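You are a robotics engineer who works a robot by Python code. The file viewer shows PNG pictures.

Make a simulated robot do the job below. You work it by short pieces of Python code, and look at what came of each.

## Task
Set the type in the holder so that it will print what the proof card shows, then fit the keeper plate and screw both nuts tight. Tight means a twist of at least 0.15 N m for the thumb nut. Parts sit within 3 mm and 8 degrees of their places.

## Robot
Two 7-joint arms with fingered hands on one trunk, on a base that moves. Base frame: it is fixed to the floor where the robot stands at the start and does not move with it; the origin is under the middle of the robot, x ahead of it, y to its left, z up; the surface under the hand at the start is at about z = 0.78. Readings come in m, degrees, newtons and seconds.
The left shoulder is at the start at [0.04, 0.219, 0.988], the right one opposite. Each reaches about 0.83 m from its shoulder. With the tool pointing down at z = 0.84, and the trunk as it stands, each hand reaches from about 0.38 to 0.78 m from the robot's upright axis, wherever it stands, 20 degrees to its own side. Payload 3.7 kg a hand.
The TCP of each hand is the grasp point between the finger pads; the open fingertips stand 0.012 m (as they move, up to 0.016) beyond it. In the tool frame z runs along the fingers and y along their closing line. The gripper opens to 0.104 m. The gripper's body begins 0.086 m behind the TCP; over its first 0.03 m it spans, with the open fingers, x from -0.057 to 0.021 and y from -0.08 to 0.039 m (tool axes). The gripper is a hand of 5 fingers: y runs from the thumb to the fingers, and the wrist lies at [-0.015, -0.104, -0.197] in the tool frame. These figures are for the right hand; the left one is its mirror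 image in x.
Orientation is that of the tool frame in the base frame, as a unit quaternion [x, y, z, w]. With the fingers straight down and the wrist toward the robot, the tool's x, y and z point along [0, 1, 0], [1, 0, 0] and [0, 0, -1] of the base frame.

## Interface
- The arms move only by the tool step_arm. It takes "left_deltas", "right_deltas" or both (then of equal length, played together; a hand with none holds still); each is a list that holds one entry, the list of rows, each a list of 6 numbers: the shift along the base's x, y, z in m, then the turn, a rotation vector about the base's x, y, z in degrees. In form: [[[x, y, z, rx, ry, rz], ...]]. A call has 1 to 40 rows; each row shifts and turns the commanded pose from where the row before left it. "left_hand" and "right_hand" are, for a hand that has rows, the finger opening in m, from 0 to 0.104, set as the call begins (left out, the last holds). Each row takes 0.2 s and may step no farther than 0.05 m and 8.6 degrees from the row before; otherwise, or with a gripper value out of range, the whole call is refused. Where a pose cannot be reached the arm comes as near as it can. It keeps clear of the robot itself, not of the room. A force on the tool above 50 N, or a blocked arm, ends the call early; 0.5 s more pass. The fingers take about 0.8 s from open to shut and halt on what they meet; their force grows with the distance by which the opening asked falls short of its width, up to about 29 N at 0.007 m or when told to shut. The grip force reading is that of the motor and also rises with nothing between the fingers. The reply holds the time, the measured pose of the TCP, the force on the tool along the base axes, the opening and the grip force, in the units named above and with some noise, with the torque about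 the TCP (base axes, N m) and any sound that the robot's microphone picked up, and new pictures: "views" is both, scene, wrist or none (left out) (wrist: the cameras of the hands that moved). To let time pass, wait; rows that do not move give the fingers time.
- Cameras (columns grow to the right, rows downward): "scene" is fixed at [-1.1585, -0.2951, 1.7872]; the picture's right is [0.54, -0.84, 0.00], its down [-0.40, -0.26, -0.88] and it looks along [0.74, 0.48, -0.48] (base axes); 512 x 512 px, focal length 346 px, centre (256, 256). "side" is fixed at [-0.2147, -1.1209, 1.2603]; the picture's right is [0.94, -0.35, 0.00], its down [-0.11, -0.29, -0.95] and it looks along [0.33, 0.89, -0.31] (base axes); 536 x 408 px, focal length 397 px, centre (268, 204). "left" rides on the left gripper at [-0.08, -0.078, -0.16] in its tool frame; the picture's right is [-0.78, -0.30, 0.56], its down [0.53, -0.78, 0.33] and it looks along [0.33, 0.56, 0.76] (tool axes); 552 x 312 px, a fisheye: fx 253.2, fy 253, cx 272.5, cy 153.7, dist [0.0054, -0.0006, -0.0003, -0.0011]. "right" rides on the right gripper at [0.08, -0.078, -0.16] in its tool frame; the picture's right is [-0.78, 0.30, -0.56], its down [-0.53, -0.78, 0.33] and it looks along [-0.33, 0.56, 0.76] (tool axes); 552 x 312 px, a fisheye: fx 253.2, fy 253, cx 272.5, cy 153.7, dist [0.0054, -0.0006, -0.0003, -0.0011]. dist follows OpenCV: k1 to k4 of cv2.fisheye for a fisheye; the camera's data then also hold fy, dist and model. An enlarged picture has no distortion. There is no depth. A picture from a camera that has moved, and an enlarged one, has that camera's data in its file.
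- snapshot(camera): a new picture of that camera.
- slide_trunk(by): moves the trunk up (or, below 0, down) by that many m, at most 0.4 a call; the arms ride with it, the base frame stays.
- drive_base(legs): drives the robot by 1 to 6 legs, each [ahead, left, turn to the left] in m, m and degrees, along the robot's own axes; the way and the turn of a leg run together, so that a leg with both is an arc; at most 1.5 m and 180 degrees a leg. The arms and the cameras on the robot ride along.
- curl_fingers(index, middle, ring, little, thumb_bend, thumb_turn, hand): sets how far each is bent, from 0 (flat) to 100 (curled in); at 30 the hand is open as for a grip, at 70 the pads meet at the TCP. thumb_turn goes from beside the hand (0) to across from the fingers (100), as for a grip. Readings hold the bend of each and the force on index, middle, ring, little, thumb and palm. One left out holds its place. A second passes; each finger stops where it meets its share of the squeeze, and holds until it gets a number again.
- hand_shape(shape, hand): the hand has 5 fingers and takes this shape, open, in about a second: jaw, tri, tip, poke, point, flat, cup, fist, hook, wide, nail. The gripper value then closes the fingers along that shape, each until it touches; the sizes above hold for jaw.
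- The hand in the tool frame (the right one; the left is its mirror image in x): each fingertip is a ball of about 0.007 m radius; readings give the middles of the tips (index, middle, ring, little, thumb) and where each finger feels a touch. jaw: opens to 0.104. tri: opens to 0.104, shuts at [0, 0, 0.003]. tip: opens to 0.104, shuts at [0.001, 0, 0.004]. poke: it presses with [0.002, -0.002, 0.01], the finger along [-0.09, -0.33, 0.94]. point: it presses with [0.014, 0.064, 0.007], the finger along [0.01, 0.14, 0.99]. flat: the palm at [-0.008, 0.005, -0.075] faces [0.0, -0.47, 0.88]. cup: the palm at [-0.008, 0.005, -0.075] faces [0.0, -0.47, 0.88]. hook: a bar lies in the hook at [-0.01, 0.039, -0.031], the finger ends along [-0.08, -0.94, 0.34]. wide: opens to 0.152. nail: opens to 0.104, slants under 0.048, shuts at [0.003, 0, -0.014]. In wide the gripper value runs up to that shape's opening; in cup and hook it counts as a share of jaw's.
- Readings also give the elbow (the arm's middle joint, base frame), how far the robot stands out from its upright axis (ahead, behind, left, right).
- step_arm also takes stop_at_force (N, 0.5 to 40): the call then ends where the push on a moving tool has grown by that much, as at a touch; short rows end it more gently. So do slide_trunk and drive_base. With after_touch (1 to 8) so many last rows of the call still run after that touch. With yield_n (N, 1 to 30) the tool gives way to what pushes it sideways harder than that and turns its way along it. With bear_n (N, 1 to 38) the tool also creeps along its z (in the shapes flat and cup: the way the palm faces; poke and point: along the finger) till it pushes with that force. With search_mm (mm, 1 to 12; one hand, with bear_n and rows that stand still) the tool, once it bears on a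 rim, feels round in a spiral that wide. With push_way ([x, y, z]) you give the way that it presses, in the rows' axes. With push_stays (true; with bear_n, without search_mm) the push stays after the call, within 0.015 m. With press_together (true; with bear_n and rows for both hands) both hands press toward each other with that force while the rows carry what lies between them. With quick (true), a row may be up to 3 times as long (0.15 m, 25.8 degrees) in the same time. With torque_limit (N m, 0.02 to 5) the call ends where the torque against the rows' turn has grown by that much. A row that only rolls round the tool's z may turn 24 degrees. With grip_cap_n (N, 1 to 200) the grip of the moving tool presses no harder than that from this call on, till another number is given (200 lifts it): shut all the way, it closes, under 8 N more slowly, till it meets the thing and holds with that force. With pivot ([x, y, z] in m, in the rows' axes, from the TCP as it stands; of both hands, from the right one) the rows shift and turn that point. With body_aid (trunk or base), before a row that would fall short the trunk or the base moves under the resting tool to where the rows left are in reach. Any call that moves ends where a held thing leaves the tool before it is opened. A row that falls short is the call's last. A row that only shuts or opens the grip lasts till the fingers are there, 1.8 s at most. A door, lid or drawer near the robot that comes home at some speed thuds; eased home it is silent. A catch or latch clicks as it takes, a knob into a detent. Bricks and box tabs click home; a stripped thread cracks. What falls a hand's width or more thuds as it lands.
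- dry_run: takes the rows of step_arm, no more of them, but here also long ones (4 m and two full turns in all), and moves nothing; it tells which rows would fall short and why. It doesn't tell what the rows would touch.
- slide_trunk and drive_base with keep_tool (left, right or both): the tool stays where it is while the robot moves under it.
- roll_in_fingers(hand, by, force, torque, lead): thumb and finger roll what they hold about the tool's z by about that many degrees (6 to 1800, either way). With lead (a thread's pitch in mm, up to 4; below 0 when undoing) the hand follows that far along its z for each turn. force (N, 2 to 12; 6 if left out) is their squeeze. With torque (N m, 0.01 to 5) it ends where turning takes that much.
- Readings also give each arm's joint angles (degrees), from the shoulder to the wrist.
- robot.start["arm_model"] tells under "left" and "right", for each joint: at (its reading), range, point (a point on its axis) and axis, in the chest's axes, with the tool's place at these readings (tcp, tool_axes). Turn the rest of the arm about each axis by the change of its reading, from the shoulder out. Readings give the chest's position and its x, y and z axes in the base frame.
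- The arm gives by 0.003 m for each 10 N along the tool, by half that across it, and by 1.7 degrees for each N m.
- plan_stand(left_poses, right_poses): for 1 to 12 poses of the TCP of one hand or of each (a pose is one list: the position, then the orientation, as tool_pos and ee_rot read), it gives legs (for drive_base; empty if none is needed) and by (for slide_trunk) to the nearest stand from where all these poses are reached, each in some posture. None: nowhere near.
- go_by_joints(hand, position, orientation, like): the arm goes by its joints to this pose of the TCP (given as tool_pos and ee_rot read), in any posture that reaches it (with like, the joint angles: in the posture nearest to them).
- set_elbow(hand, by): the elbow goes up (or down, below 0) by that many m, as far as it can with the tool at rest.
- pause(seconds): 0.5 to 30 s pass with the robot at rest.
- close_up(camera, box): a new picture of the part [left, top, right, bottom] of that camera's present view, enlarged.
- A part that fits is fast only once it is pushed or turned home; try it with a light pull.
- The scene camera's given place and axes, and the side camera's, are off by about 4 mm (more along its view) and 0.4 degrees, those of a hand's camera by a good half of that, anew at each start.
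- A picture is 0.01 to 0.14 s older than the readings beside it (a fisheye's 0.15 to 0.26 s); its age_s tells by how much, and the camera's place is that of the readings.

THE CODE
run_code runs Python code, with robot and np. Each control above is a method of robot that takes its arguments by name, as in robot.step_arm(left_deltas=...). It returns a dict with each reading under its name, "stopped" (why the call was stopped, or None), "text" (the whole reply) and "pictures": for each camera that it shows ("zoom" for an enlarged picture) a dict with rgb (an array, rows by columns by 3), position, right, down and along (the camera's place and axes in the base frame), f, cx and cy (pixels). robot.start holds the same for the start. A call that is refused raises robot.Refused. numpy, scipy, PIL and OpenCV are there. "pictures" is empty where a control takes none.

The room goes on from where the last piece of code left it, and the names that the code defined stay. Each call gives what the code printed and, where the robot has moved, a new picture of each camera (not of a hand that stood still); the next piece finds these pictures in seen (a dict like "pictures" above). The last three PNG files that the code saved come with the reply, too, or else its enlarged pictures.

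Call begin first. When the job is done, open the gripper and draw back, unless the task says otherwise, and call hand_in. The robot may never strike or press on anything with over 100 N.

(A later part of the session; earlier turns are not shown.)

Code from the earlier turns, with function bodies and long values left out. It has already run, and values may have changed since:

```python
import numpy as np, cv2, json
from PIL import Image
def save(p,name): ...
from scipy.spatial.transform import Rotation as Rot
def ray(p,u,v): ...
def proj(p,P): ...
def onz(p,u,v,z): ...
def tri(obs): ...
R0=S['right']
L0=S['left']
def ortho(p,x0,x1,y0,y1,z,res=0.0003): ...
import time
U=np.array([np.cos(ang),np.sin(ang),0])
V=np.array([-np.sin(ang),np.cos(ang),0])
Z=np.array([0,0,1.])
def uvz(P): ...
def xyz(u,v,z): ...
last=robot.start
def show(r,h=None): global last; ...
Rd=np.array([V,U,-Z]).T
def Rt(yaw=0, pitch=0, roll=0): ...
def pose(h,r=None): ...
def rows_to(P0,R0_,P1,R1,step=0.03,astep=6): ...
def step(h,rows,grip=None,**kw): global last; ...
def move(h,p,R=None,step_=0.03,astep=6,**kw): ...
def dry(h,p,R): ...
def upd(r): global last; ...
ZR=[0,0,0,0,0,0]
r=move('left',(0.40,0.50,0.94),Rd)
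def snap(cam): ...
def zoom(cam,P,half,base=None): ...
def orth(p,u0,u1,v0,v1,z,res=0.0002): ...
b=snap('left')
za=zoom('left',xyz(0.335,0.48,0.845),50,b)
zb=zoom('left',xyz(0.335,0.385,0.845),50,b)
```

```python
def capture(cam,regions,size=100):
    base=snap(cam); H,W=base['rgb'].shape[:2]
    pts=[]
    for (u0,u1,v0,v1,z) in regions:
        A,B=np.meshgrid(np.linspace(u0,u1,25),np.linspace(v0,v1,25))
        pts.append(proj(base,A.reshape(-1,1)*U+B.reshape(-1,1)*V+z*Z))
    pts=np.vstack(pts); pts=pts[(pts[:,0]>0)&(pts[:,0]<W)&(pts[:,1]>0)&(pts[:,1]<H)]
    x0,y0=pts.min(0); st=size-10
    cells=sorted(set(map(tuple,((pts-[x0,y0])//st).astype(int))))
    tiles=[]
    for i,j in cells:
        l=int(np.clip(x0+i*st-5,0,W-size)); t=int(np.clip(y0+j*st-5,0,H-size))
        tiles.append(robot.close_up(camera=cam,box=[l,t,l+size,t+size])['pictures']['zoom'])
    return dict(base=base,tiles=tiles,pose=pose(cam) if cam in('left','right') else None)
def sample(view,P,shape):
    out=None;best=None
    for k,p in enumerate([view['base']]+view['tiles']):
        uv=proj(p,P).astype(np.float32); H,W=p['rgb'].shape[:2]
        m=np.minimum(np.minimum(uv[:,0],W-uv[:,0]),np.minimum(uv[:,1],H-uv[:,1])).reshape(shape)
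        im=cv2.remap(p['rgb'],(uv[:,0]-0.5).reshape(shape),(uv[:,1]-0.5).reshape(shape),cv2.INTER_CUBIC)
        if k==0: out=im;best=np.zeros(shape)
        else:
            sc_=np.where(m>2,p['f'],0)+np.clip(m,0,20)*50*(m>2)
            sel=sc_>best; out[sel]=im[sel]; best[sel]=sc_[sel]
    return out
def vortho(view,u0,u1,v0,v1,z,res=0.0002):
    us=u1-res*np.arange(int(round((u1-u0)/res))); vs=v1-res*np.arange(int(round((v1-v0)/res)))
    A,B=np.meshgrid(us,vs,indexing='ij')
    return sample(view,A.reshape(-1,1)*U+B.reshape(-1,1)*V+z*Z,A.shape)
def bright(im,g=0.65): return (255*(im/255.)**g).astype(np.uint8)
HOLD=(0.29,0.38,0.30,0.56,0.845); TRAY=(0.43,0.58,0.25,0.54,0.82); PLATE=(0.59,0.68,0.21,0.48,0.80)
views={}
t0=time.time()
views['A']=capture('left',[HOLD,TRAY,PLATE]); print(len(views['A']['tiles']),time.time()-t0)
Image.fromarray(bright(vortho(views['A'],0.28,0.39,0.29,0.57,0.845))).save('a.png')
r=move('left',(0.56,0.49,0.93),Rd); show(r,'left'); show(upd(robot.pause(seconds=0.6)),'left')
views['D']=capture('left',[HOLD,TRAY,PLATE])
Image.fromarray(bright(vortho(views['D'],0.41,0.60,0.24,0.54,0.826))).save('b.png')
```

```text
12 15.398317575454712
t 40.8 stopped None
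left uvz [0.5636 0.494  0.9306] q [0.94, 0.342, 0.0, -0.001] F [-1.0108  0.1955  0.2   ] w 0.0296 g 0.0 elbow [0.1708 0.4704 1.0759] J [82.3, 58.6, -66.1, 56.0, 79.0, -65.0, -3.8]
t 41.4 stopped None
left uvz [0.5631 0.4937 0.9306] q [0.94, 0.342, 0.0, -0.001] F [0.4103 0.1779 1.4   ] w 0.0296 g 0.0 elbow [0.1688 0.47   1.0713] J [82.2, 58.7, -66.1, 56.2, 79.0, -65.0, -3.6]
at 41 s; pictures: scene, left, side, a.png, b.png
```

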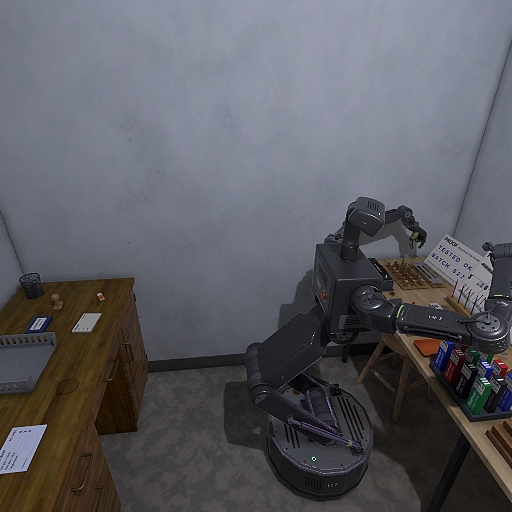

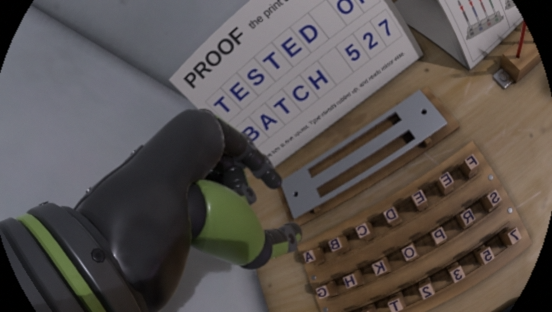

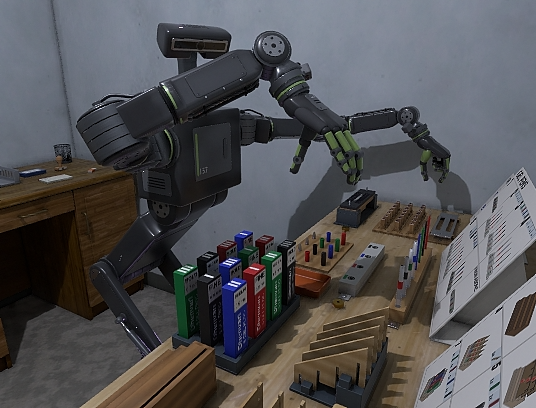

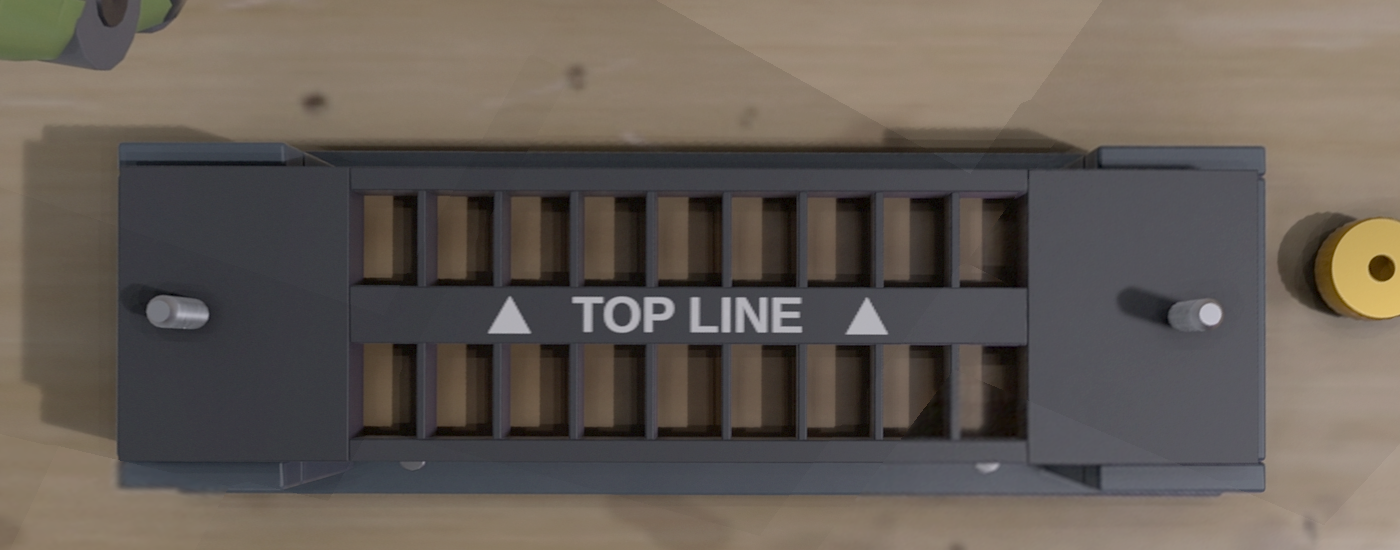

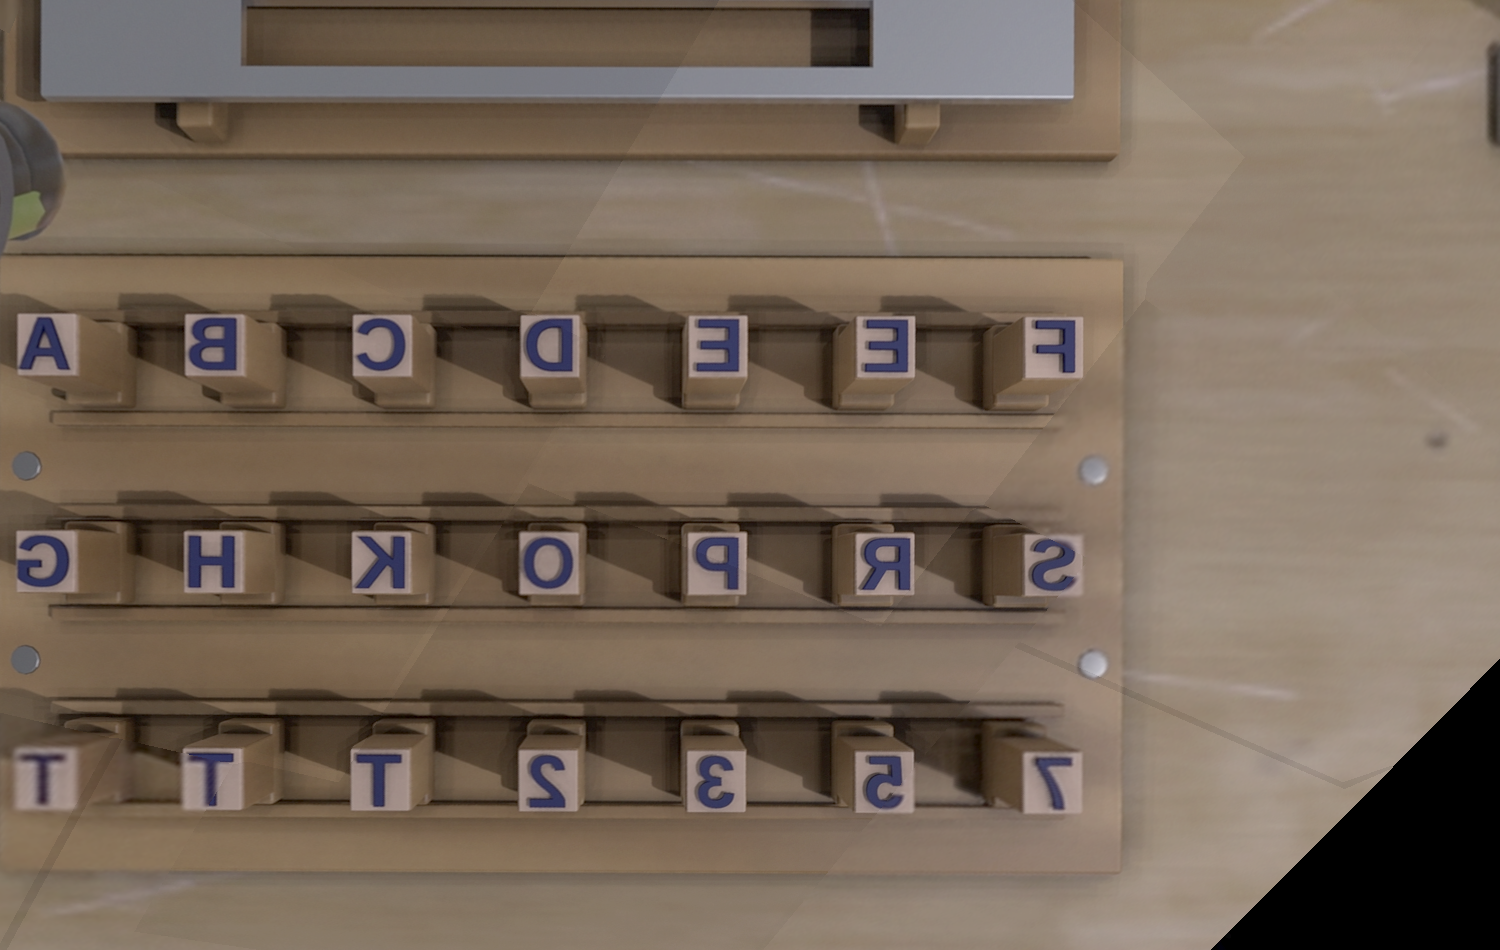

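```python
for uv in [(376,200),(360,245),(340,290),(330,310)]: print(uv,uvz(onz(L0,*uv,0)))
print(uvz(L0['position']))
im=bright(L0['rgb'][140:312,280:452],0.5); Image.fromarray(cv2.resize(im,None,fx=4,fy=4,interpolation=cv2.INTER_CUBIC)).save('a.png')
def goto(h,p,R=None,tol=0.0006,it=3,**kw):
    R=pose(h)[1] if R is None else R
    r=move(h,p,R,**kw); kw.pop('grip',None)
    for i in range(it):
        if r['stopped']: break
        r=upd(robot.pause(seconds=0.5))
        P,Rm=pose(h); e=np.linalg.norm(P-xyz(*p)); a=np.degrees(np.linalg.norm(Rot.from_matrix(R@Rm.T).as_rotvec()))
        if (e<tol and a<0.35) or i==it-1: break
        r=move(h,p,R)
    return r
for name,p,R in [('E',(0.50,0.44,0.93),Rt(-25)),('F',(0.45,0.48,0.93),Rt(35)),('C',(0.34,0.50,0.94),Rt(35))]:
    r=move('left',p,R); r=upd(robot.pause(seconds=0.8)); show(r,'left')
    views[name]=capture('left',[HOLD,TRAY,PLATE])
print(last['text'])
```

```text
(376, 200) [0.2393 0.6386 0.    ]
(360, 245) [0.021  0.6244 0.    ]
(340, 290) [-0.2106  0.6146  0.    ]
(330, 310) [-0.3225  0.6102  0.    ]
[0.1299 0.3441 1.1615]
t 43.6 stopped None
left uvz [0.4986 0.4398 0.9295] q [0.992, 0.129, 0.001, 0.001] F [-0.361  -0.7414 -0.9   ] w 0.0296 g 0.1 elbow [0.1196 0.5002 1.069 ] J [75.5, 68.9, -61.4, 74.8, 93.8, -68.0, -21.3]
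t 47.1 stopped None
left uvz [0.4524 0.4792 0.9325] q [0.792, 0.61, -0.001, -0.001] F [0.4226 0.037  0.1   ] w 0.0296 g 0.1 elbow [0.0772 0.5168 1.0775] J [74.9, 77.0, -65.1, 97.9, 57.5, -79.5, 56.4]
t 49.2 stopped None
left uvz [0.3383 0.5008 0.9371] q [0.793, 0.61, -0.001, -0.001] F [0.2598 1.0874 0.7   ] w 0.0296 g 0.1 elbow [-0.0365  0.5309  1.1067] J [72.2, 99.6, -65.0, 116.9, 65.4, -74.0, 57.6]
t: 49.2
left_tool_pos: [0.6011, 0.0627, 0.9371]
left_ee_rot: [0.793, 0.61, -0.001, -0.001]
left_contact_force: [1.0, 0.5, 0.7]
left_mean force: [-0.21, 0.06, 0.07]
left_torque: [0.0, 0.02, 0.01]
left_gripper_width: 0.0296
left_grasp_force: 0.1
left_shape: tip
left_bend: [58.0, 93.0, 95.0, 96.0, 59.0, 100.0]
left_finger forces: [0.0, 0.0, 0.0, 0.0, 0.0, 0.0]
left_fingertips: [[-0.0001, 0.0216, 0.0042], [0.0092, -0.0041, -0.0467], [0.0253, -0.0067, -0.0558], [0.0364, -0.009, -0.0623], [-0.0003, -0.0224, 0.0035]]
left_joint angles: [72.2, 99.6, -65.0, 116.9, 65.4, -74.0, 57.6]
left_elbow: [0.3832, 0.3692, 1.1067]
right_tool_pos: [0.1187, -0.5075, 1.0933]
right_ee_rot: [0.943, 0.332, 0.0, -0.001]
right_contact_force: [-0.3, 0.5, -0.1]
right_mean force: [0.13, 0.15, -0.03]
right_torque: [0.03, 0.02, 0.01]
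right_gripper_width: 0.1036
right_grasp_force: 0.1
right_shape: jaw
right_bend: [30.0, 30.0, 30.0, 30.0, 30.0, 97.0]
right_finger forces: [0.1, 0.0, 0.0, 0.0, 0.0, 0.0]
right_fingertips: [[0.0063, 0.0583, 0.0032], [-0.0111, 0.0593, 0.0042], [-0.0278, 0.0589, -0.0008], [-0.0436, 0.0566, -0.0189], [-0.0004, -0.0593, 0.0018]]
right_joint angles: [110.1, 47.7, -79.2, 96.9, -101.4, 89.5, -131.8]
right_elbow: [-0.2259, -0.4304, 1.168]
trunk travel left (down, up): [-0.327, 0.144]
robot x, y, heading: [-0.038, 0.0437, -51.3]
stands out: [0.606, 0.387, 0.598, 0.511]
chest position: [-0.0405, 0.0436, 1.0874]
chest axes: [[0.6246, -0.781, -0.0009], [0.781, 0.6246, -0.0009], [0.0013, -0.0001, 1.0]]
at 49 s; pictures: scene, left, side, a.png
```

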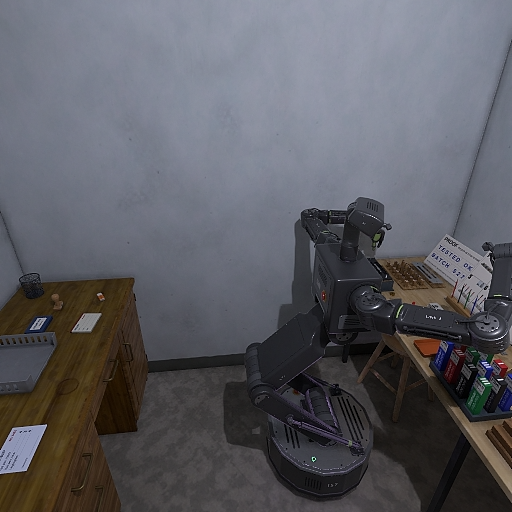

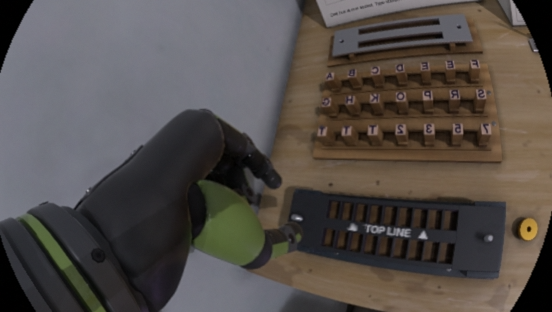

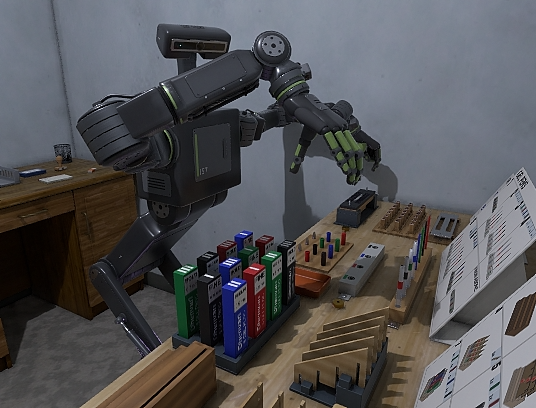

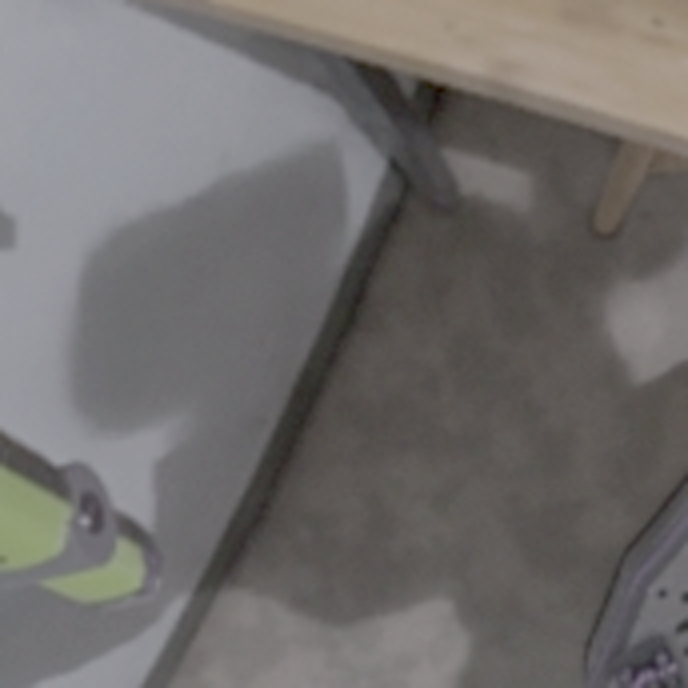

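```python
for uv in [(381,186),(365,224),(347.5,266),(324,310)]: print(uv,uvz(onz(L0,*uv,0)))
for name,p,R in [('G',(0.42,0.47,0.96),Rt(20,0,-25)),('H',(0.45,0.43,0.97),Rt(20,-20,0)),('I',(0.37,0.44,0.93),Rt(0))]:
    print(name,uvz(R[:,2]),dry('left',p,R)[:60])
```

```text
(381, 186) [0.3084 0.6404 0.    ]
(365, 224) [0.1184 0.6436 0.    ]
(347.5, 266) [-0.092   0.6354  0.    ]
(324, 310) [-0.3384  0.6363  0.    ]
G [ 0.1445 -0.3971 -0.9063] every row is in reach
left fingertips at the last pose, as n
H [ 0.3214  0.117  -0.9397] every row is in reach
left fingertips at the last pose, as n
I [ 0.  0. -1.] every row is in reach
left fingertips at the last pose, as n
at 49 s; pictures: scene, side
```

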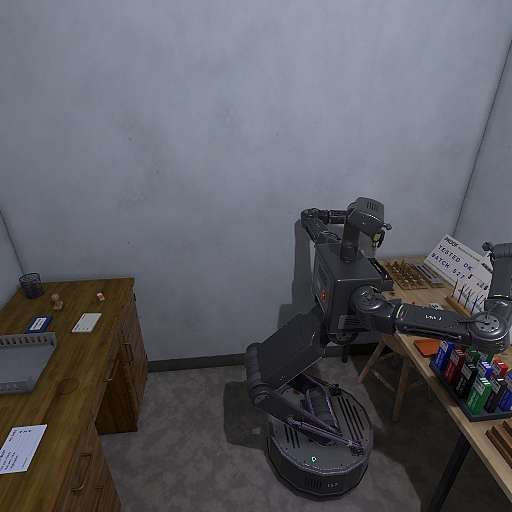

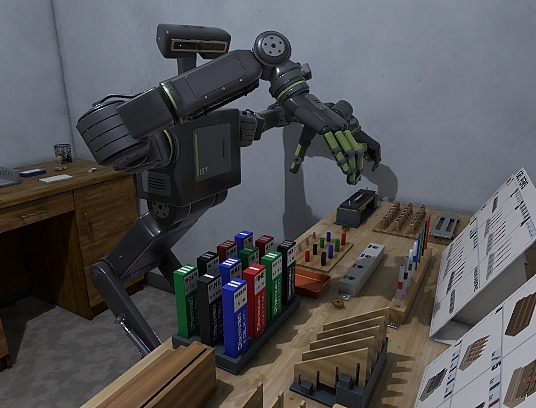

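```python
for name,p,R in [('G',(0.42,0.39,0.95),Rt(20,0,-25)),('H',(0.45,0.45,0.97),Rt(20,-20,0)),('J',(0.42,0.43,0.95),Rt(10,20,0)),('I',(0.37,0.45,0.93),Rt(0))]:
    r=move('left',p,R); r=upd(robot.pause(seconds=0.8)); show(r,'left')
    views[name]=capture('left',[HOLD,TRAY,PLATE])
import pickle; pickle.dump(views,open('views.pkl','wb'))
ims=[vortho(views[k],0.28,0.68,0.2,0.58,0.826,0.001) for k in views]
while len(ims)%3: ims.append(np.zeros_like(ims[0]))
Image.fromarray(bright(np.vstack([np.hstack(ims[i:i+3]) for i in range(0,len(ims),3)]))).save('a.png'); print(list(views))
```

```text
t 51.5 stopped None
left uvz [0.4201 0.3901 0.9509] q [0.846, 0.488, -0.187, 0.11] F [-0.0247  0.2818  0.    ] w 0.0296 g 0.0 elbow [0.0082 0.5286 1.0915] J [72.0, 90.8, -65.2, 110.6, 82.0, -53.4, 52.8]
t 54.7 stopped None
left uvz [0.4501 0.4489 0.9701] q [0.854, 0.49, 0.086, 0.151] F [ 0.8057 -0.2844  0.7   ] w 0.0296 g 0.1 elbow [0.0232 0.5301 1.0872] J [71.0, 87.9, -64.1, 115.6, 46.1, -60.8, 58.8]
t 57.3 stopped None
left uvz [0.4194 0.4291 0.9506] q [0.893, 0.416, -0.072, -0.157] F [-0.3214 -0.383   0.1   ] w 0.0296 g 0.0 elbow [0.1145 0.5061 1.0854] J [80.8, 70.8, -63.2, 88.7, 78.4, -92.8, 26.4]
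t 59.4 stopped None
left uvz [0.3689 0.4522 0.929 ] q [0.939, 0.345, -0.002, 0.001] F [-0.7167  0.0793  0.    ] w 0.0296 g 0.1 elbow [-0.0237  0.5294  1.1046] J [70.0, 96.5, -64.4, 111.4, 82.2, -59.2, 20.2]
['A', 'D', 'E', 'F', 'C', 'G', 'H', 'J', 'I']
at 59 s; pictures: scene, left, side, a.png
```

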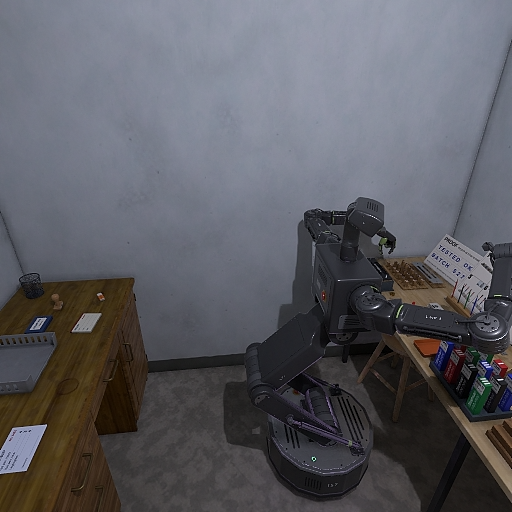

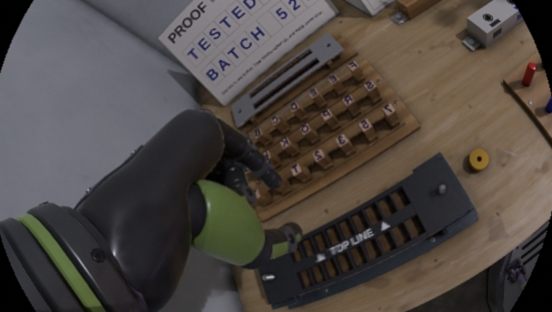

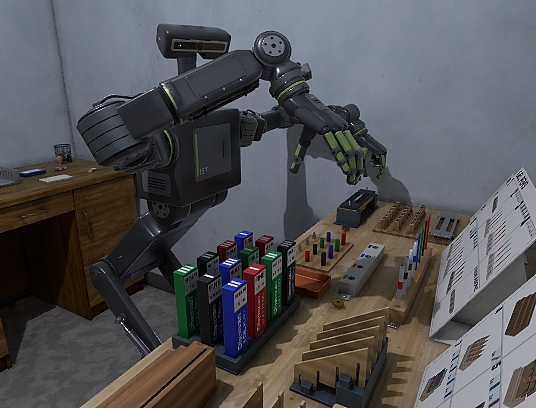

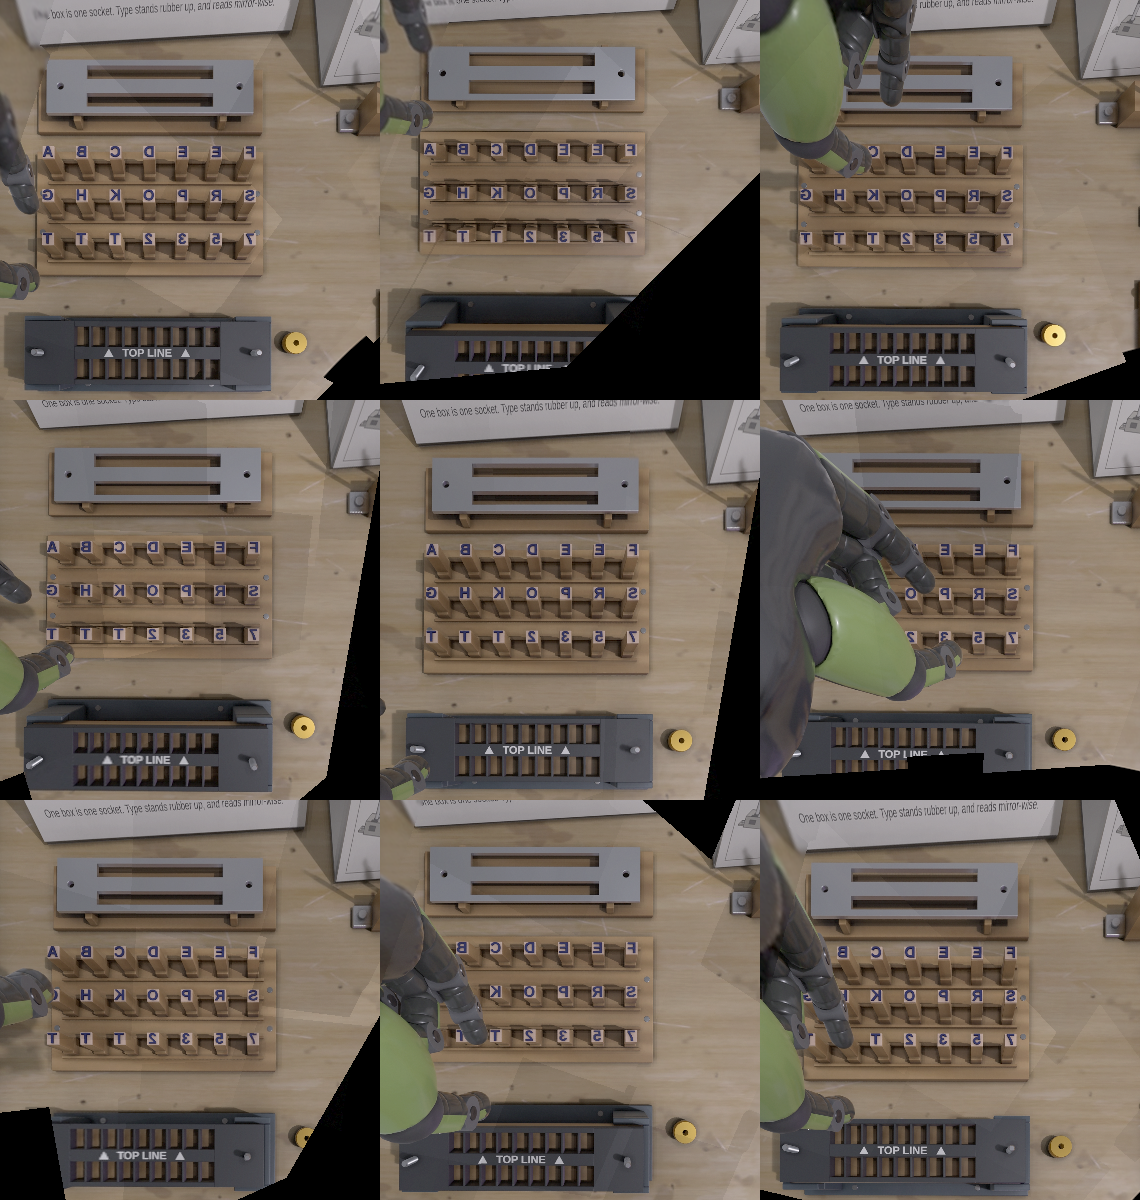

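```python
from scipy.optimize import least_squares
res=0.0002
def blue(im): im=im.astype(np.float32); return (im[...,2]-im[...,0])/(im.sum(2)+30)
def gray(im): return im.astype(np.float32).mean(2)
def patch(view,c,hu,hv,z,res=0.0002): return vortho(view,c[0]-hu,c[0]+hu,c[1]-hv,c[1]+hv,z,res)
feats={}
names=[list('ABCDEEF'),list('GHKOPRS'),list('TTT2357')]
for i,row in enumerate(names):
    for j,n in enumerate(row):
        feats[(i,j)]=dict(c=(0.60-[344,562,781][i]*res,0.54-(45+j*168)*res),z=0.826,ref='D' ,f=blue,h=(0.0065,0.0065))
for n,px in dict(a1=510,a2=866,TO=610,LI=720,NE=775).items():
    feats[n]=dict(c=(0.39-316*res,0.57-px*res),z=0.845,ref='A',f=gray,h=(0.005,0.007))
obs=[]
for key,F in feats.items():
    T=F['f'](patch(views[F['ref']],F['c'],*F['h'],F['z']))
    for vn,vw in views.items():
        m=0.008
        I=F['f'](patch(vw,F['c'],F['h'][0]+m,F['h'][1]+m,F['z']))
        M=cv2.matchTemplate(I,T,cv2.TM_CCOEFF_NORMED); _,mx,_,(x,y)=cv2.minMaxLoc(M)
        if mx<0.85 or min(x,y)==0 or x>=M.shape[1]-1 or y>=M.shape[0]-1: continue
        dx=0.5*(M[y,x-1]-M[y,x+1])/(M[y,x-1]-2*M[y,x]+M[y,x+1]); dy=0.5*(M[y-1,x]-M[y+1,x])/(M[y-1,x]-2*M[y,x]+M[y+1,x])
        P=xyz(F['c'][0]+m-(y+dy)*res,F['c'][1]+m-(x+dx)*res,F['z'])
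        b=vw['base']; C=np.array([b['right'],b['down'],b['along']]); d=C@(P-b['position']); d/=np.linalg.norm(d)
        obs.append((key,vn,d))
print(len(obs),{vn:sum(o[1]==vn for o in obs) for vn in views})
keys=list(feats); vns=list(views)
def camfix(b,m):
    C=np.array([b['right'],b['down'],b['along']]).T
    return b['position']+C@m[:3], C@Rot.from_rotvec(m[3:6]).as_matrix()
def resid(x,per=False):
    m=x[:6]; Pp=x[6:6+3*len(keys)].reshape(-1,3); out=[]
    cams={vn:camfix(views[vn]['base'],m) for vn in vns}
    for key,vn,d in obs:
        o,C=cams[vn]; w=C@d; q=Pp[keys.index(key)]-o
        out.append(q-w*(q@w))
    return np.concatenate(out+[m[:3]*0.03,m[3:]*0.02])*1000
x0=np.r_[np.zeros(6),np.concatenate([xyz(*feats[k]['c'],feats[k]['z']) for k in keys])]
sol=least_squares(resid,x0,loss='soft_l1',f_scale=0.3)
print('mount',sol.x[:3]*1000,np.degrees(sol.x[3:6]),'rms',np.sqrt(np.mean(resid(sol.x)**2)))
rr=resid(sol.x)[:-6].reshape(-1,3)
for vn in vns: 
    e=np.array([uvz(r_) for r_,o in zip(rr,obs) if o[1]==vn]); print(vn,e.mean(0),e.std(0))
for k,P in zip(keys,sol.x[6:].reshape(-1,3)): print(k,uvz(P))
```

```text
199 {'A': 25, 'D': 23, 'E': 23, 'F': 24, 'C': 25, 'G': 13, 'H': 24, 'J': 21, 'I': 21}
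mount [-4.3658 -0.679   6.0446] [ 0.3615  0.2876 -0.0769] rms 0.4876362395659327
A [-0.0212  0.0224 -0.0353] [0.0493 0.1603 0.0354]
D [ 0.3234  0.036  -0.0753] [0.7657 1.5147 0.4868]
E [-0.003  -0.1757  0.1029] [0.2555 0.2266 0.0956]
F [-0.3042 -0.0886 -0.0049] [0.068  0.1039 0.0709]
C [ 0.1838 -0.0041  0.0658] [0.071  0.0693 0.0354]
G [ 0.2259  0.5891 -0.0102] [1.6776 0.4527 0.2337]
H [ 0.2825 -0.2809 -0.0028] [0.1414 0.0684 0.144 ]
J [-0.2651 -0.4797 -0.175 ] [0.2327 0.188  0.0836]
I [-0.0888  0.199  -0.0082] [0.0536 0.0821 0.0538]
(0, 0) [0.5384 0.5364 0.8198]
(0, 1) [0.5381 0.5021 0.8204]
(0, 2) [0.5379 0.468  0.8208]
(0, 3) [0.5377 0.434  0.8209]
(0, 4) [0.5377 0.3999 0.821 ]
(0, 5) [0.5376 0.3658 0.8211]
(0, 6) [0.5375 0.3318 0.8214]
(1, 0) [0.4942 0.5364 0.8195]
(1, 1) [0.4939 0.5022 0.8201]
(1, 2) [0.4938 0.4682 0.8206]
(1, 3) [0.4937 0.4341 0.8208]
(1, 4) [0.4936 0.4001 0.8209]
(1, 5) [0.4934 0.366  0.8211]
(1, 6) [0.4934 0.332  0.8214]
(2, 0) [0.4907 0.4176 1.0873]
(2, 1) [0.4496 0.5026 0.8198]
(2, 2) [0.4495 0.4684 0.8203]
(2, 3) [0.4494 0.4343 0.8206]
(2, 4) [0.4493 0.4003 0.8209]
(2, 5) [0.4492 0.3663 0.8212]
(2, 6) [0.4491 0.3322 0.8213]
a1 [0.3328 0.4709 0.8452]
a2 [0.3324 0.4009 0.8455]
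TO [0.3327 0.4513 0.8452]
LI [0.3326 0.4297 0.8451]
NE [0.3324 0.4188 0.8452]
at 59 s; pictures: none, as the robot has not moved
```

```python
obs=[o for o in obs if o[0]!=(2,0)]
keys=[k for k in feats if k!=(2,0)]
kidx=np.array([keys.index(o[0]) for o in obs]); vidx=np.array([vns.index(o[1]) for o in obs]); D=np.array([o[2] for o in obs])
istype=np.array([isinstance(k,tuple) for k in keys])
def unpack(x):
    m=x[:6]; pv=x[6:6+6*len(vns)].reshape(-1,6); zz=x[6+6*len(vns):8+6*len(vns)]; uv=x[8+6*len(vns):].reshape(-1,2)
    Pp=uv[:,:1]*U+uv[:,1:]*V+np.where(istype,zz[0],zz[1])[:,None]*Z
    return m,pv,zz,Pp
def resid2(x,sp=0.00025,sr=np.radians(0.06)):
    m,pv,zz,Pp=unpack(x)
    O=[];Cs=[]
    for i,vn in enumerate(vns):
        o,C=camfix(views[vn]['base'],m); tcp=views[vn]['pose'][0]; dR=Rot.from_rotvec(pv[i,3:]).as_matrix()
        O.append(tcp+pv[i,:3]+dR@(o-tcp)); Cs.append(dR@C)
    O=np.array(O);Cs=np.array(Cs)
    w=np.einsum('nij,nj->ni',Cs[vidx],D); q=Pp[kidx]-O[vidx]
    e=q-w*(q*w).sum(1)[:,None]
    return np.r_[e.ravel()/0.00006,(pv[:,:3]/sp).ravel(),(pv[:,3:]/sr).ravel(),m[:3]/[0.0025,0.0025,0.004],m[3:]/np.radians(0.25)]
x0=np.r_[np.zeros(6+6*len(vns)),0.822,0.845,np.concatenate([feats[k]['c'] for k in keys])]
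sol=least_squares(resid2,x0,loss='soft_l1',f_scale=2,x_scale=0.001)
m,pv,zz,Pp=unpack(sol.x)
cov=np.linalg.inv(sol.jac.T@sol.jac); sd=np.sqrt(np.diag(cov))
print('mount',m[:3]*1000,np.degrees(m[3:]),'sd',sd[:3]*1000,np.degrees(sd[3:6]),'z',zz,sd[6+6*len(vns):8+6*len(vns)])
e=resid2(sol.x)[:3*len(obs)].reshape(-1,3)*0.06
for i,vn in enumerate(vns): print(vn,uvz(pv[i,:3])*1000,np.degrees(uvz(pv[i,3:])),np.median(np.linalg.norm(e[vidx==i],axis=1)))
for k,P in zip(keys,Pp): print(k,uvz(P))
```

```text
mount [-2.1126 -1.3784  5.6522] [ 0.2233 -0.1502  0.0567] sd [0.3872 0.3575 0.4769] [0.0495 0.0438 0.0564] z [0.8206 0.8459] [0.0007 0.0006]
A [-0.0412  0.0001 -0.4142] [-0.0555 -0.0902 -0.0573] 0.028929868612132786
D [0.0932 0.447  0.4731] [0.0908 0.0532 0.0239] 0.04679415234706402
E [-0.2556 -0.1414  1.0118] [-0.0134  0.0234  0.0352] 0.03553560686543624
F [-0.3867 -0.1393  0.4543] [0.0361 0.036  0.0272] 0.05432481780554119
C [ 0.0927 -0.2052  0.4049] [ 0.0086 -0.0861 -0.0103] 0.033649426462677136
G [-0.0662  0.3467 -0.1258] [0.0386 0.0309 0.0549] 0.0650617062680357
H [ 0.4667  0.0653 -0.2479] [-0.1404  0.0447 -0.0977] 0.03281781812253489
J [-0.1573 -0.5704 -0.6658] [ 0.0158  0.0257 -0.0245] 0.030276423862153904
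I [ 0.2202  0.1237 -0.5843] [ 0.0177  0.0036 -0.0213] 0.023138947334278157
(0, 0) [0.5379 0.5363 0.8206]
(0, 1) [0.5379 0.5022 0.8206]
(0, 2) [0.5379 0.4682 0.8206]
(0, 3) [0.5378 0.4341 0.8206]
(0, 4) [0.5377 0.4001 0.8206]
(0, 5) [0.5376 0.3661 0.8206]
(0, 6) [0.5375 0.3321 0.8206]
(1, 0) [0.4938 0.5364 0.8206]
(1, 1) [0.4937 0.5023 0.8206]
(1, 2) [0.4936 0.4683 0.8206]
(1, 3) [0.4936 0.4342 0.8206]
(1, 4) [0.4935 0.4002 0.8206]
(1, 5) [0.4934 0.3662 0.8206]
(1, 6) [0.4934 0.3322 0.8206]
(2, 1) [0.4492 0.5024 0.8206]
(2, 2) [0.4493 0.4683 0.8206]
(2, 3) [0.4493 0.4343 0.8206]
(2, 4) [0.4492 0.4003 0.8206]
(2, 5) [0.4492 0.3664 0.8206]
(2, 6) [0.4491 0.3324 0.8206]
a1 [0.3327 0.4703 0.8459]
a2 [0.3324 0.4004 0.8459]
TO [0.3326 0.4507 0.8459]
LI [0.3325 0.4291 0.8459]
NE [0.3325 0.4182 0.8459]
at 59 s; pictures: none, as the robot has not moved
```

```python
MOUNT={'left':m.copy(),'right':np.zeros(6)}
def fix(p,cam,dp=None,tcp=None):
    if cam not in MOUNT or p.get('fixed'): return p
    o,C=camfix(p,MOUNT[cam])
    if dp is not None:
        dR=Rot.from_rotvec(dp[3:]).as_matrix(); o=tcp+dp[:3]+dR@(o-tcp); C=dR@C
    return {**p,'position':o,'right':C[:,0],'down':C[:,1],'along':C[:,2],'fixed':True}
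def fixview(vw,cam,dp=None):
    t=vw['pose'][0] if vw['pose'] else None
    return dict(base=fix(vw['base'],cam,dp,t),tiles=[fix(x,cam,dp,t) for x in vw['tiles']],pose=vw['pose'])
FV={vn:fixview(views[vn],'left',pv[i]) for i,vn in enumerate(vns)}
def grid(im,u1,v1,res,st=0.01):
    im=im.copy(); H,W=im.shape[:2]
    for u in np.arange(np.floor(u1/st)*st,u1-H*res,-st):
        y=int(round((u1-u)/res)); cv2.line(im,(0,y),(12,y),(255,0,0),1); cv2.putText(im,'%.3f'%u,(14,y+4),0,0.35,(255,255,0),1)
    for v in np.arange(np.floor(v1/st)*st,v1-W*res,-st):
        x=int(round((v1-v)/res)); cv2.line(im,(x,0),(x,12),(255,0,0),1); cv2.putText(im,'%.3f'%v,(x-18,24),0,0.35,(255,255,0),1)
    return im
Image.fromarray(np.vstack([bright(vortho(FV[k],0.29,0.375,0.30,0.57,0.8459)) for k in 'AC'])).save('a.png')
Image.fromarray(bright(vortho(FV['D'],0.43,0.56,0.31,0.56,0.8196))).save('b.png')
def tipsw(h,r=None):
    r=r or last; P,R=pose(h,r); return P+np.array(r[h+'_fingertips'])@R.T
def circ(im,p,P,rad,col=(255,0,0)):
    c=proj(p,P)[0]; d=P-p['position']; d/=np.linalg.norm(d); a=np.cross(d,[0,0,1.]);a/=np.linalg.norm(a);b=np.cross(d,a)
    t=np.linspace(0,2*np.pi,40); q=proj(p,P+rad*(np.cos(t)[:,None]*a+np.sin(t)[:,None]*b))
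    cv2.polylines(im,[np.round((q-0.5)*16).astype(np.int32)],True,col,1,cv2.LINE_AA,4)
z=zoom('left',pose('left')[0],50); zf=fix(z,'left'); im=bright(z['rgb']).copy()
for i in (0,4):
    circ(im,z,tipsw('left')[i],0.007,(0,0,255)); circ(im,zf,tipsw('left')[i],0.007,(255,0,0))
Image.fromarray(im).save('c.png')
```

```text
at 59 s; pictures: a.png, b.png, c.png
```

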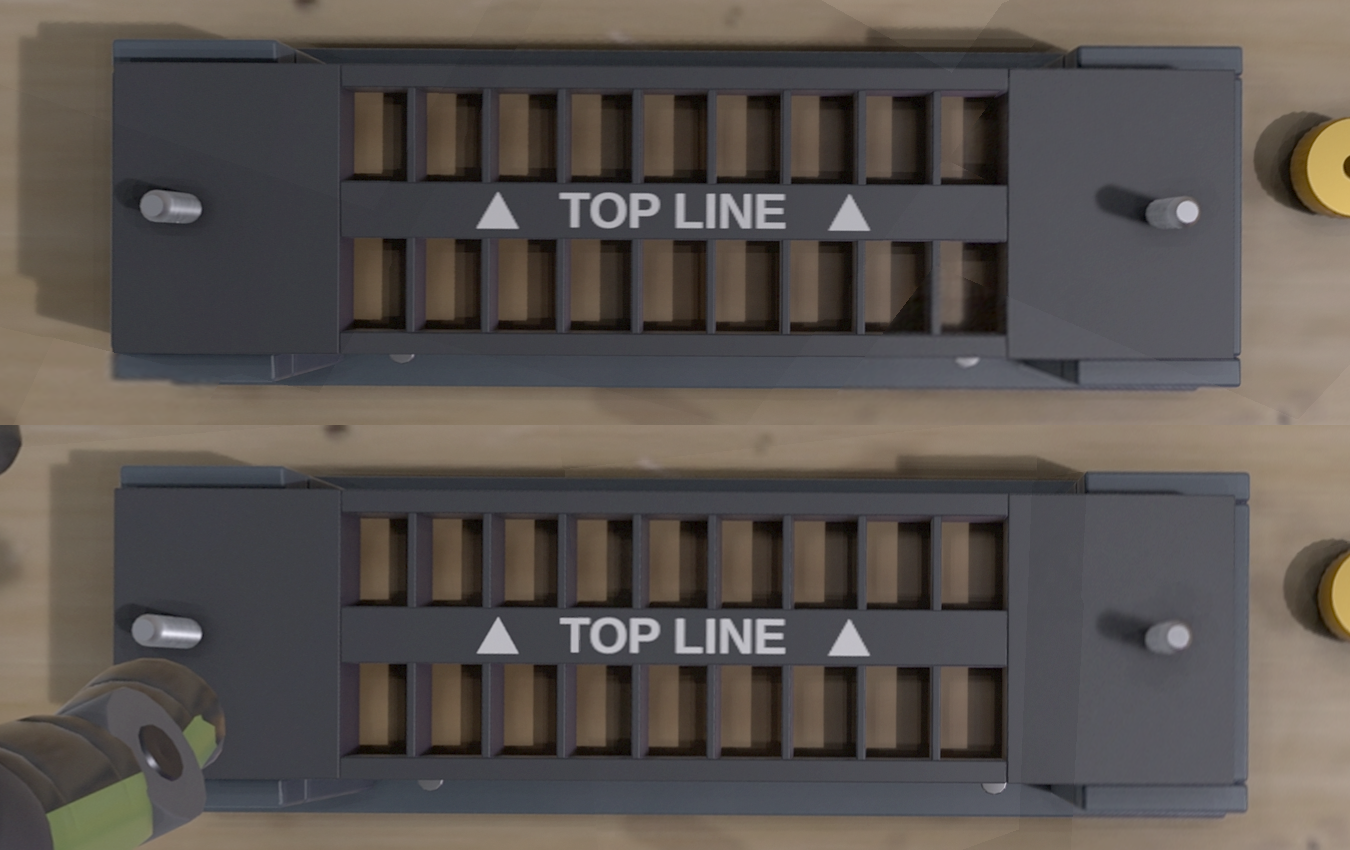

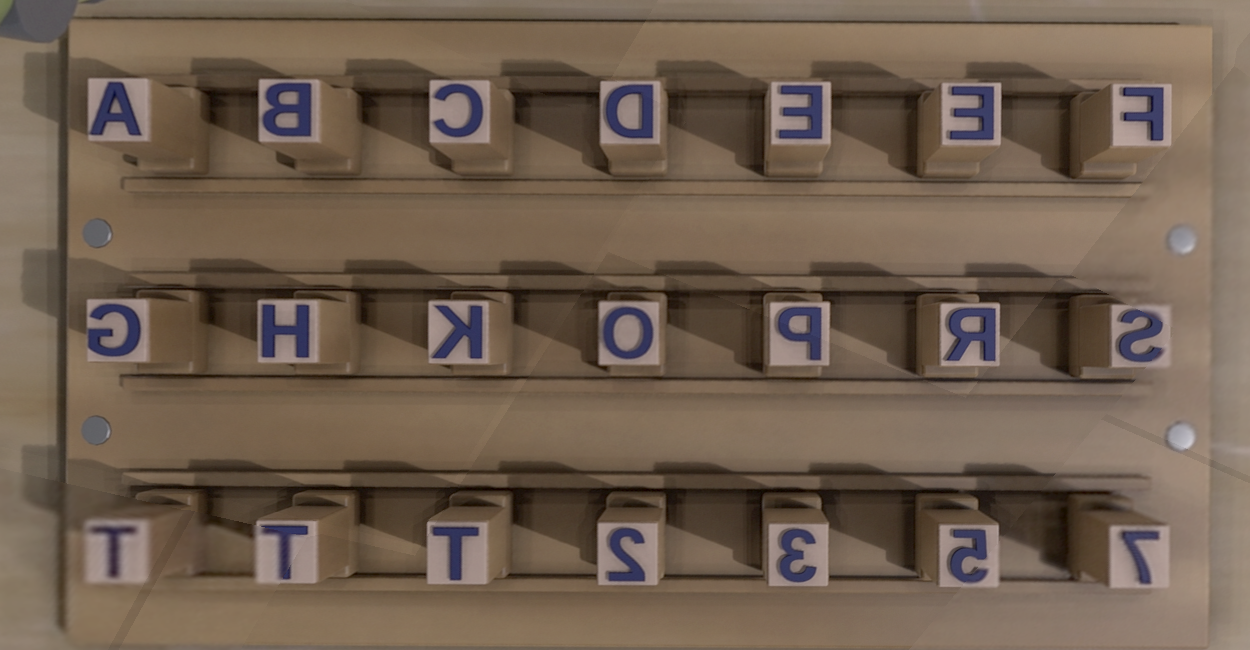

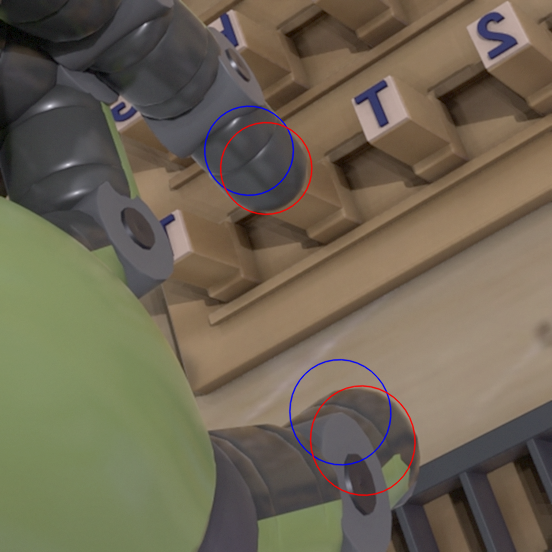

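```python
def front(view,u,v0,v1,z0,z1,res=0.0001):
    zs=z1-res*np.arange(int(round((z1-z0)/res))); vs=v1-res*np.arange(int(round((v1-v0)/res)))
    A,B=np.meshgrid(zs,vs,indexing='ij')
    return sample(view,u*U+B.reshape(-1,1)*V+A.reshape(-1,1)*Z,A.shape)
def sidev(view,v,u0,u1,z0,z1,res=0.0001):
    zs=z1-res*np.arange(int(round((z1-z0)/res))); us=u0+res*np.arange(int(round((u1-u0)/res)))
    A,B=np.meshgrid(zs,us,indexing='ij')
    return sample(view,v*V+B.reshape(-1,1)*U+A.reshape(-1,1)*Z,A.shape)
a=front(FV['I'],0.4492-0.0061,0.345,0.42,0.775,0.83); b=sidev(FV['I'],0.4683-0.0061,0.425,0.48,0.775,0.83)
Image.fromarray(bright(np.hstack([a,b]))).save('a.png')
a=sidev(FV['I'],0.5018,0.30,0.365,0.825,0.85); b=front(FV['E'],0.3082,0.40,0.465,0.825,0.85)
c=front(FV['E'],0.3325,0.50,0.565,0.84,0.875); d=front(FV['F'],0.3322,0.305,0.37,0.84,0.875)
Image.fromarray(bright(np.vstack([np.hstack([a,b]),np.hstack([c,d])]),0.5)).save('b.png')
for k in FV: print(k,uvz(FV[k]['base']['position']))
```

```text
A [0.3247 0.4241 1.0956]
D [0.4906 0.4155 1.087 ]
E [0.3978 0.4001 1.087 ]
F [0.4368 0.3741 1.0884]
C [0.3223 0.3956 1.0946]
G [0.3515 0.3602 1.1267]
H [0.3608 0.3346 1.0928]
J [0.4172 0.3508 1.123 ]
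I [0.2958 0.3742 1.0856]
at 59 s; pictures: a.png, b.png
```

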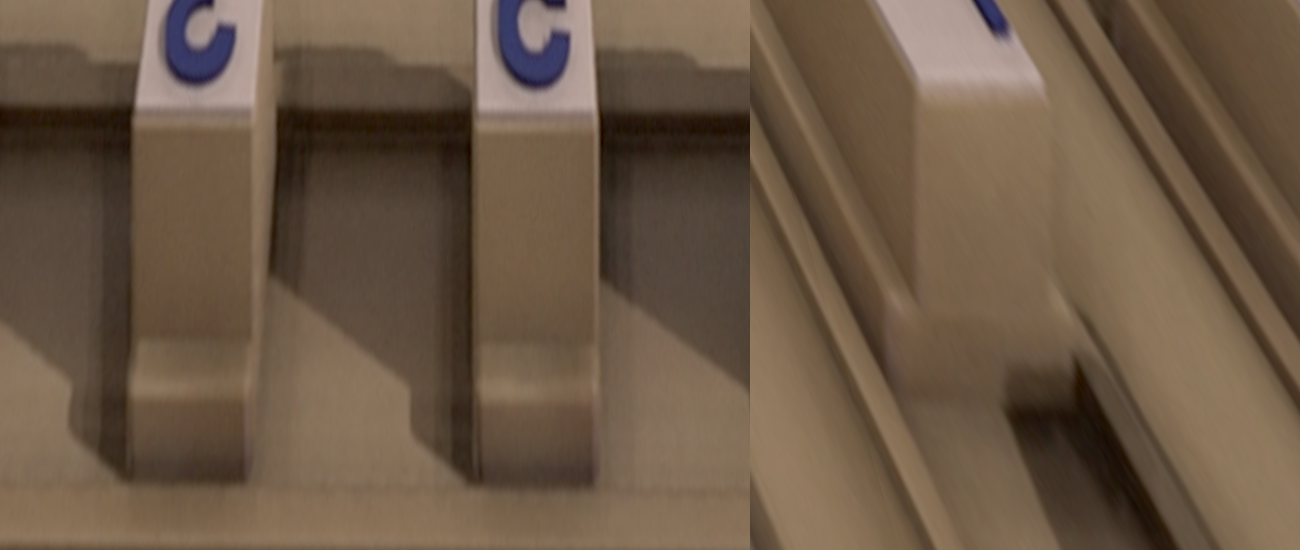

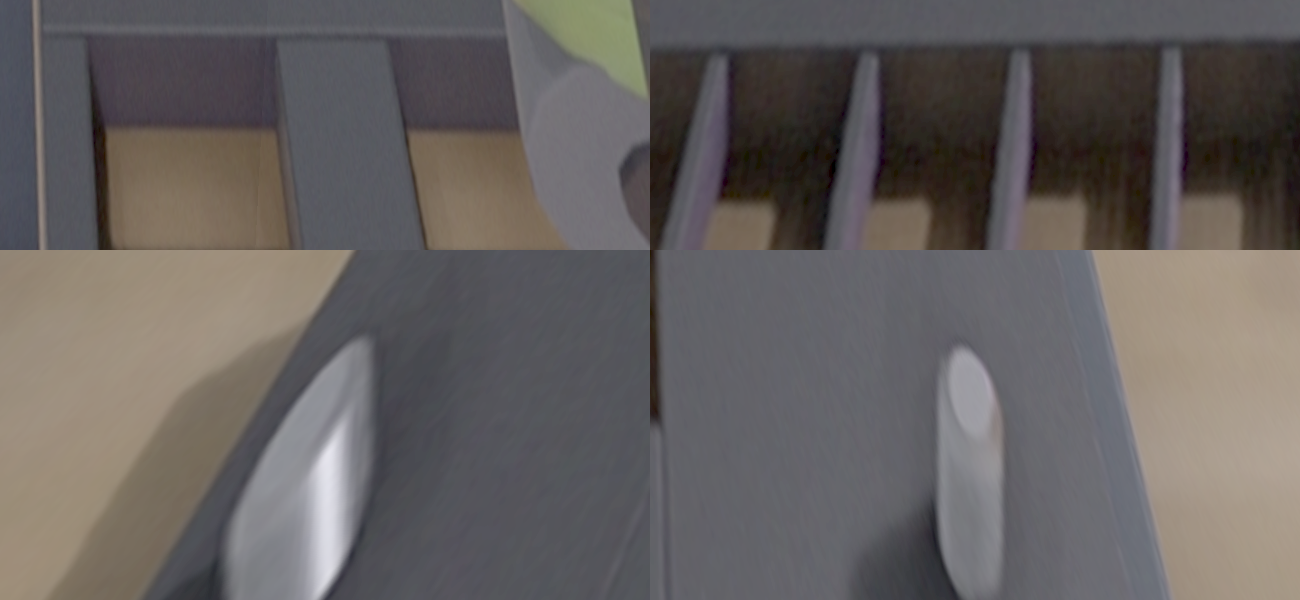

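```python
for p,R in [((0.42,0.10,0.92),Rt(75,-35)),((0.42,0.10,0.92),Rt(60,-35)),((0.42,0.10,0.92),Rt(90,-35))]:
    cam=xyz(*p)+R@np.array([0.08,-0.078,-0.16])
    C=R@np.array([[-0.78,0.30,-0.56],[-0.53,-0.78,0.33],[-0.33,0.56,0.76]]).T
    pp={**R0,'position':cam,'right':C[:,0],'down':C[:,1],'along':C[:,2]}
    print(uvz(cam),uvz(xyz(*p)+R@np.array([-0.015,-0.104,-0.197])),proj(pp,[xyz(0.33,0.37,0.86),xyz(0.33,0.5,0.86),xyz(0.54,0.4,0.81)]).round())
    print(dry('right',p,R)[:300])
z=robot.close_up(camera='right',box=[105,160,195,250])['pictures']['zoom']; save(z,'a.png'); nutview1=z
```

```text
[ 0.3024 -0.0297  1.0063] [ 0.3832 -0.0953  1.0217] [[160.  84.]
 [167.  64.]
 [240. 149.]]
every row is in reach
right fingertips at the last pose, as now bent (base frame): [[0.386, -0.231, 0.951], [0.395, -0.246, 0.951], [0.4, -0.262, 0.954], [0.395, -0.281, 0.968], [0.301, -0.277, 0.885]]
[0.2729 0.0052 1.0063] [ 0.3339 -0.0791  1.0217] [[119.  71.]
 [122.  44.]
 [206. 126.]]
every row is in reach
right fingertips at the last pose, as now bent (base frame): [[0.391, -0.243, 0.951], [0.396, -0.259, 0.951], [0.396, -0.276, 0.954], [0.387, -0.293, 0.968], [0.297, -0.265, 0.885]]
[ 0.34   -0.0557  1.0063] [ 0.435  -0.0982  1.0217] [[197. 101.]
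 [209.  86.]
 [271. 174.]]
right hand would fall short: row 9, 10, 11, 12, 13 (row 9: joint 7 at its end (1 is at the shoulder); short by 0.015 m and 4.0 degrees; another posture of the arm reaches the last pose; with body_aid the robot looks for a place from which the rows are in reach)
right fingertips at the last pose, as
at 59 s; pictures: scene, side, a.png
```

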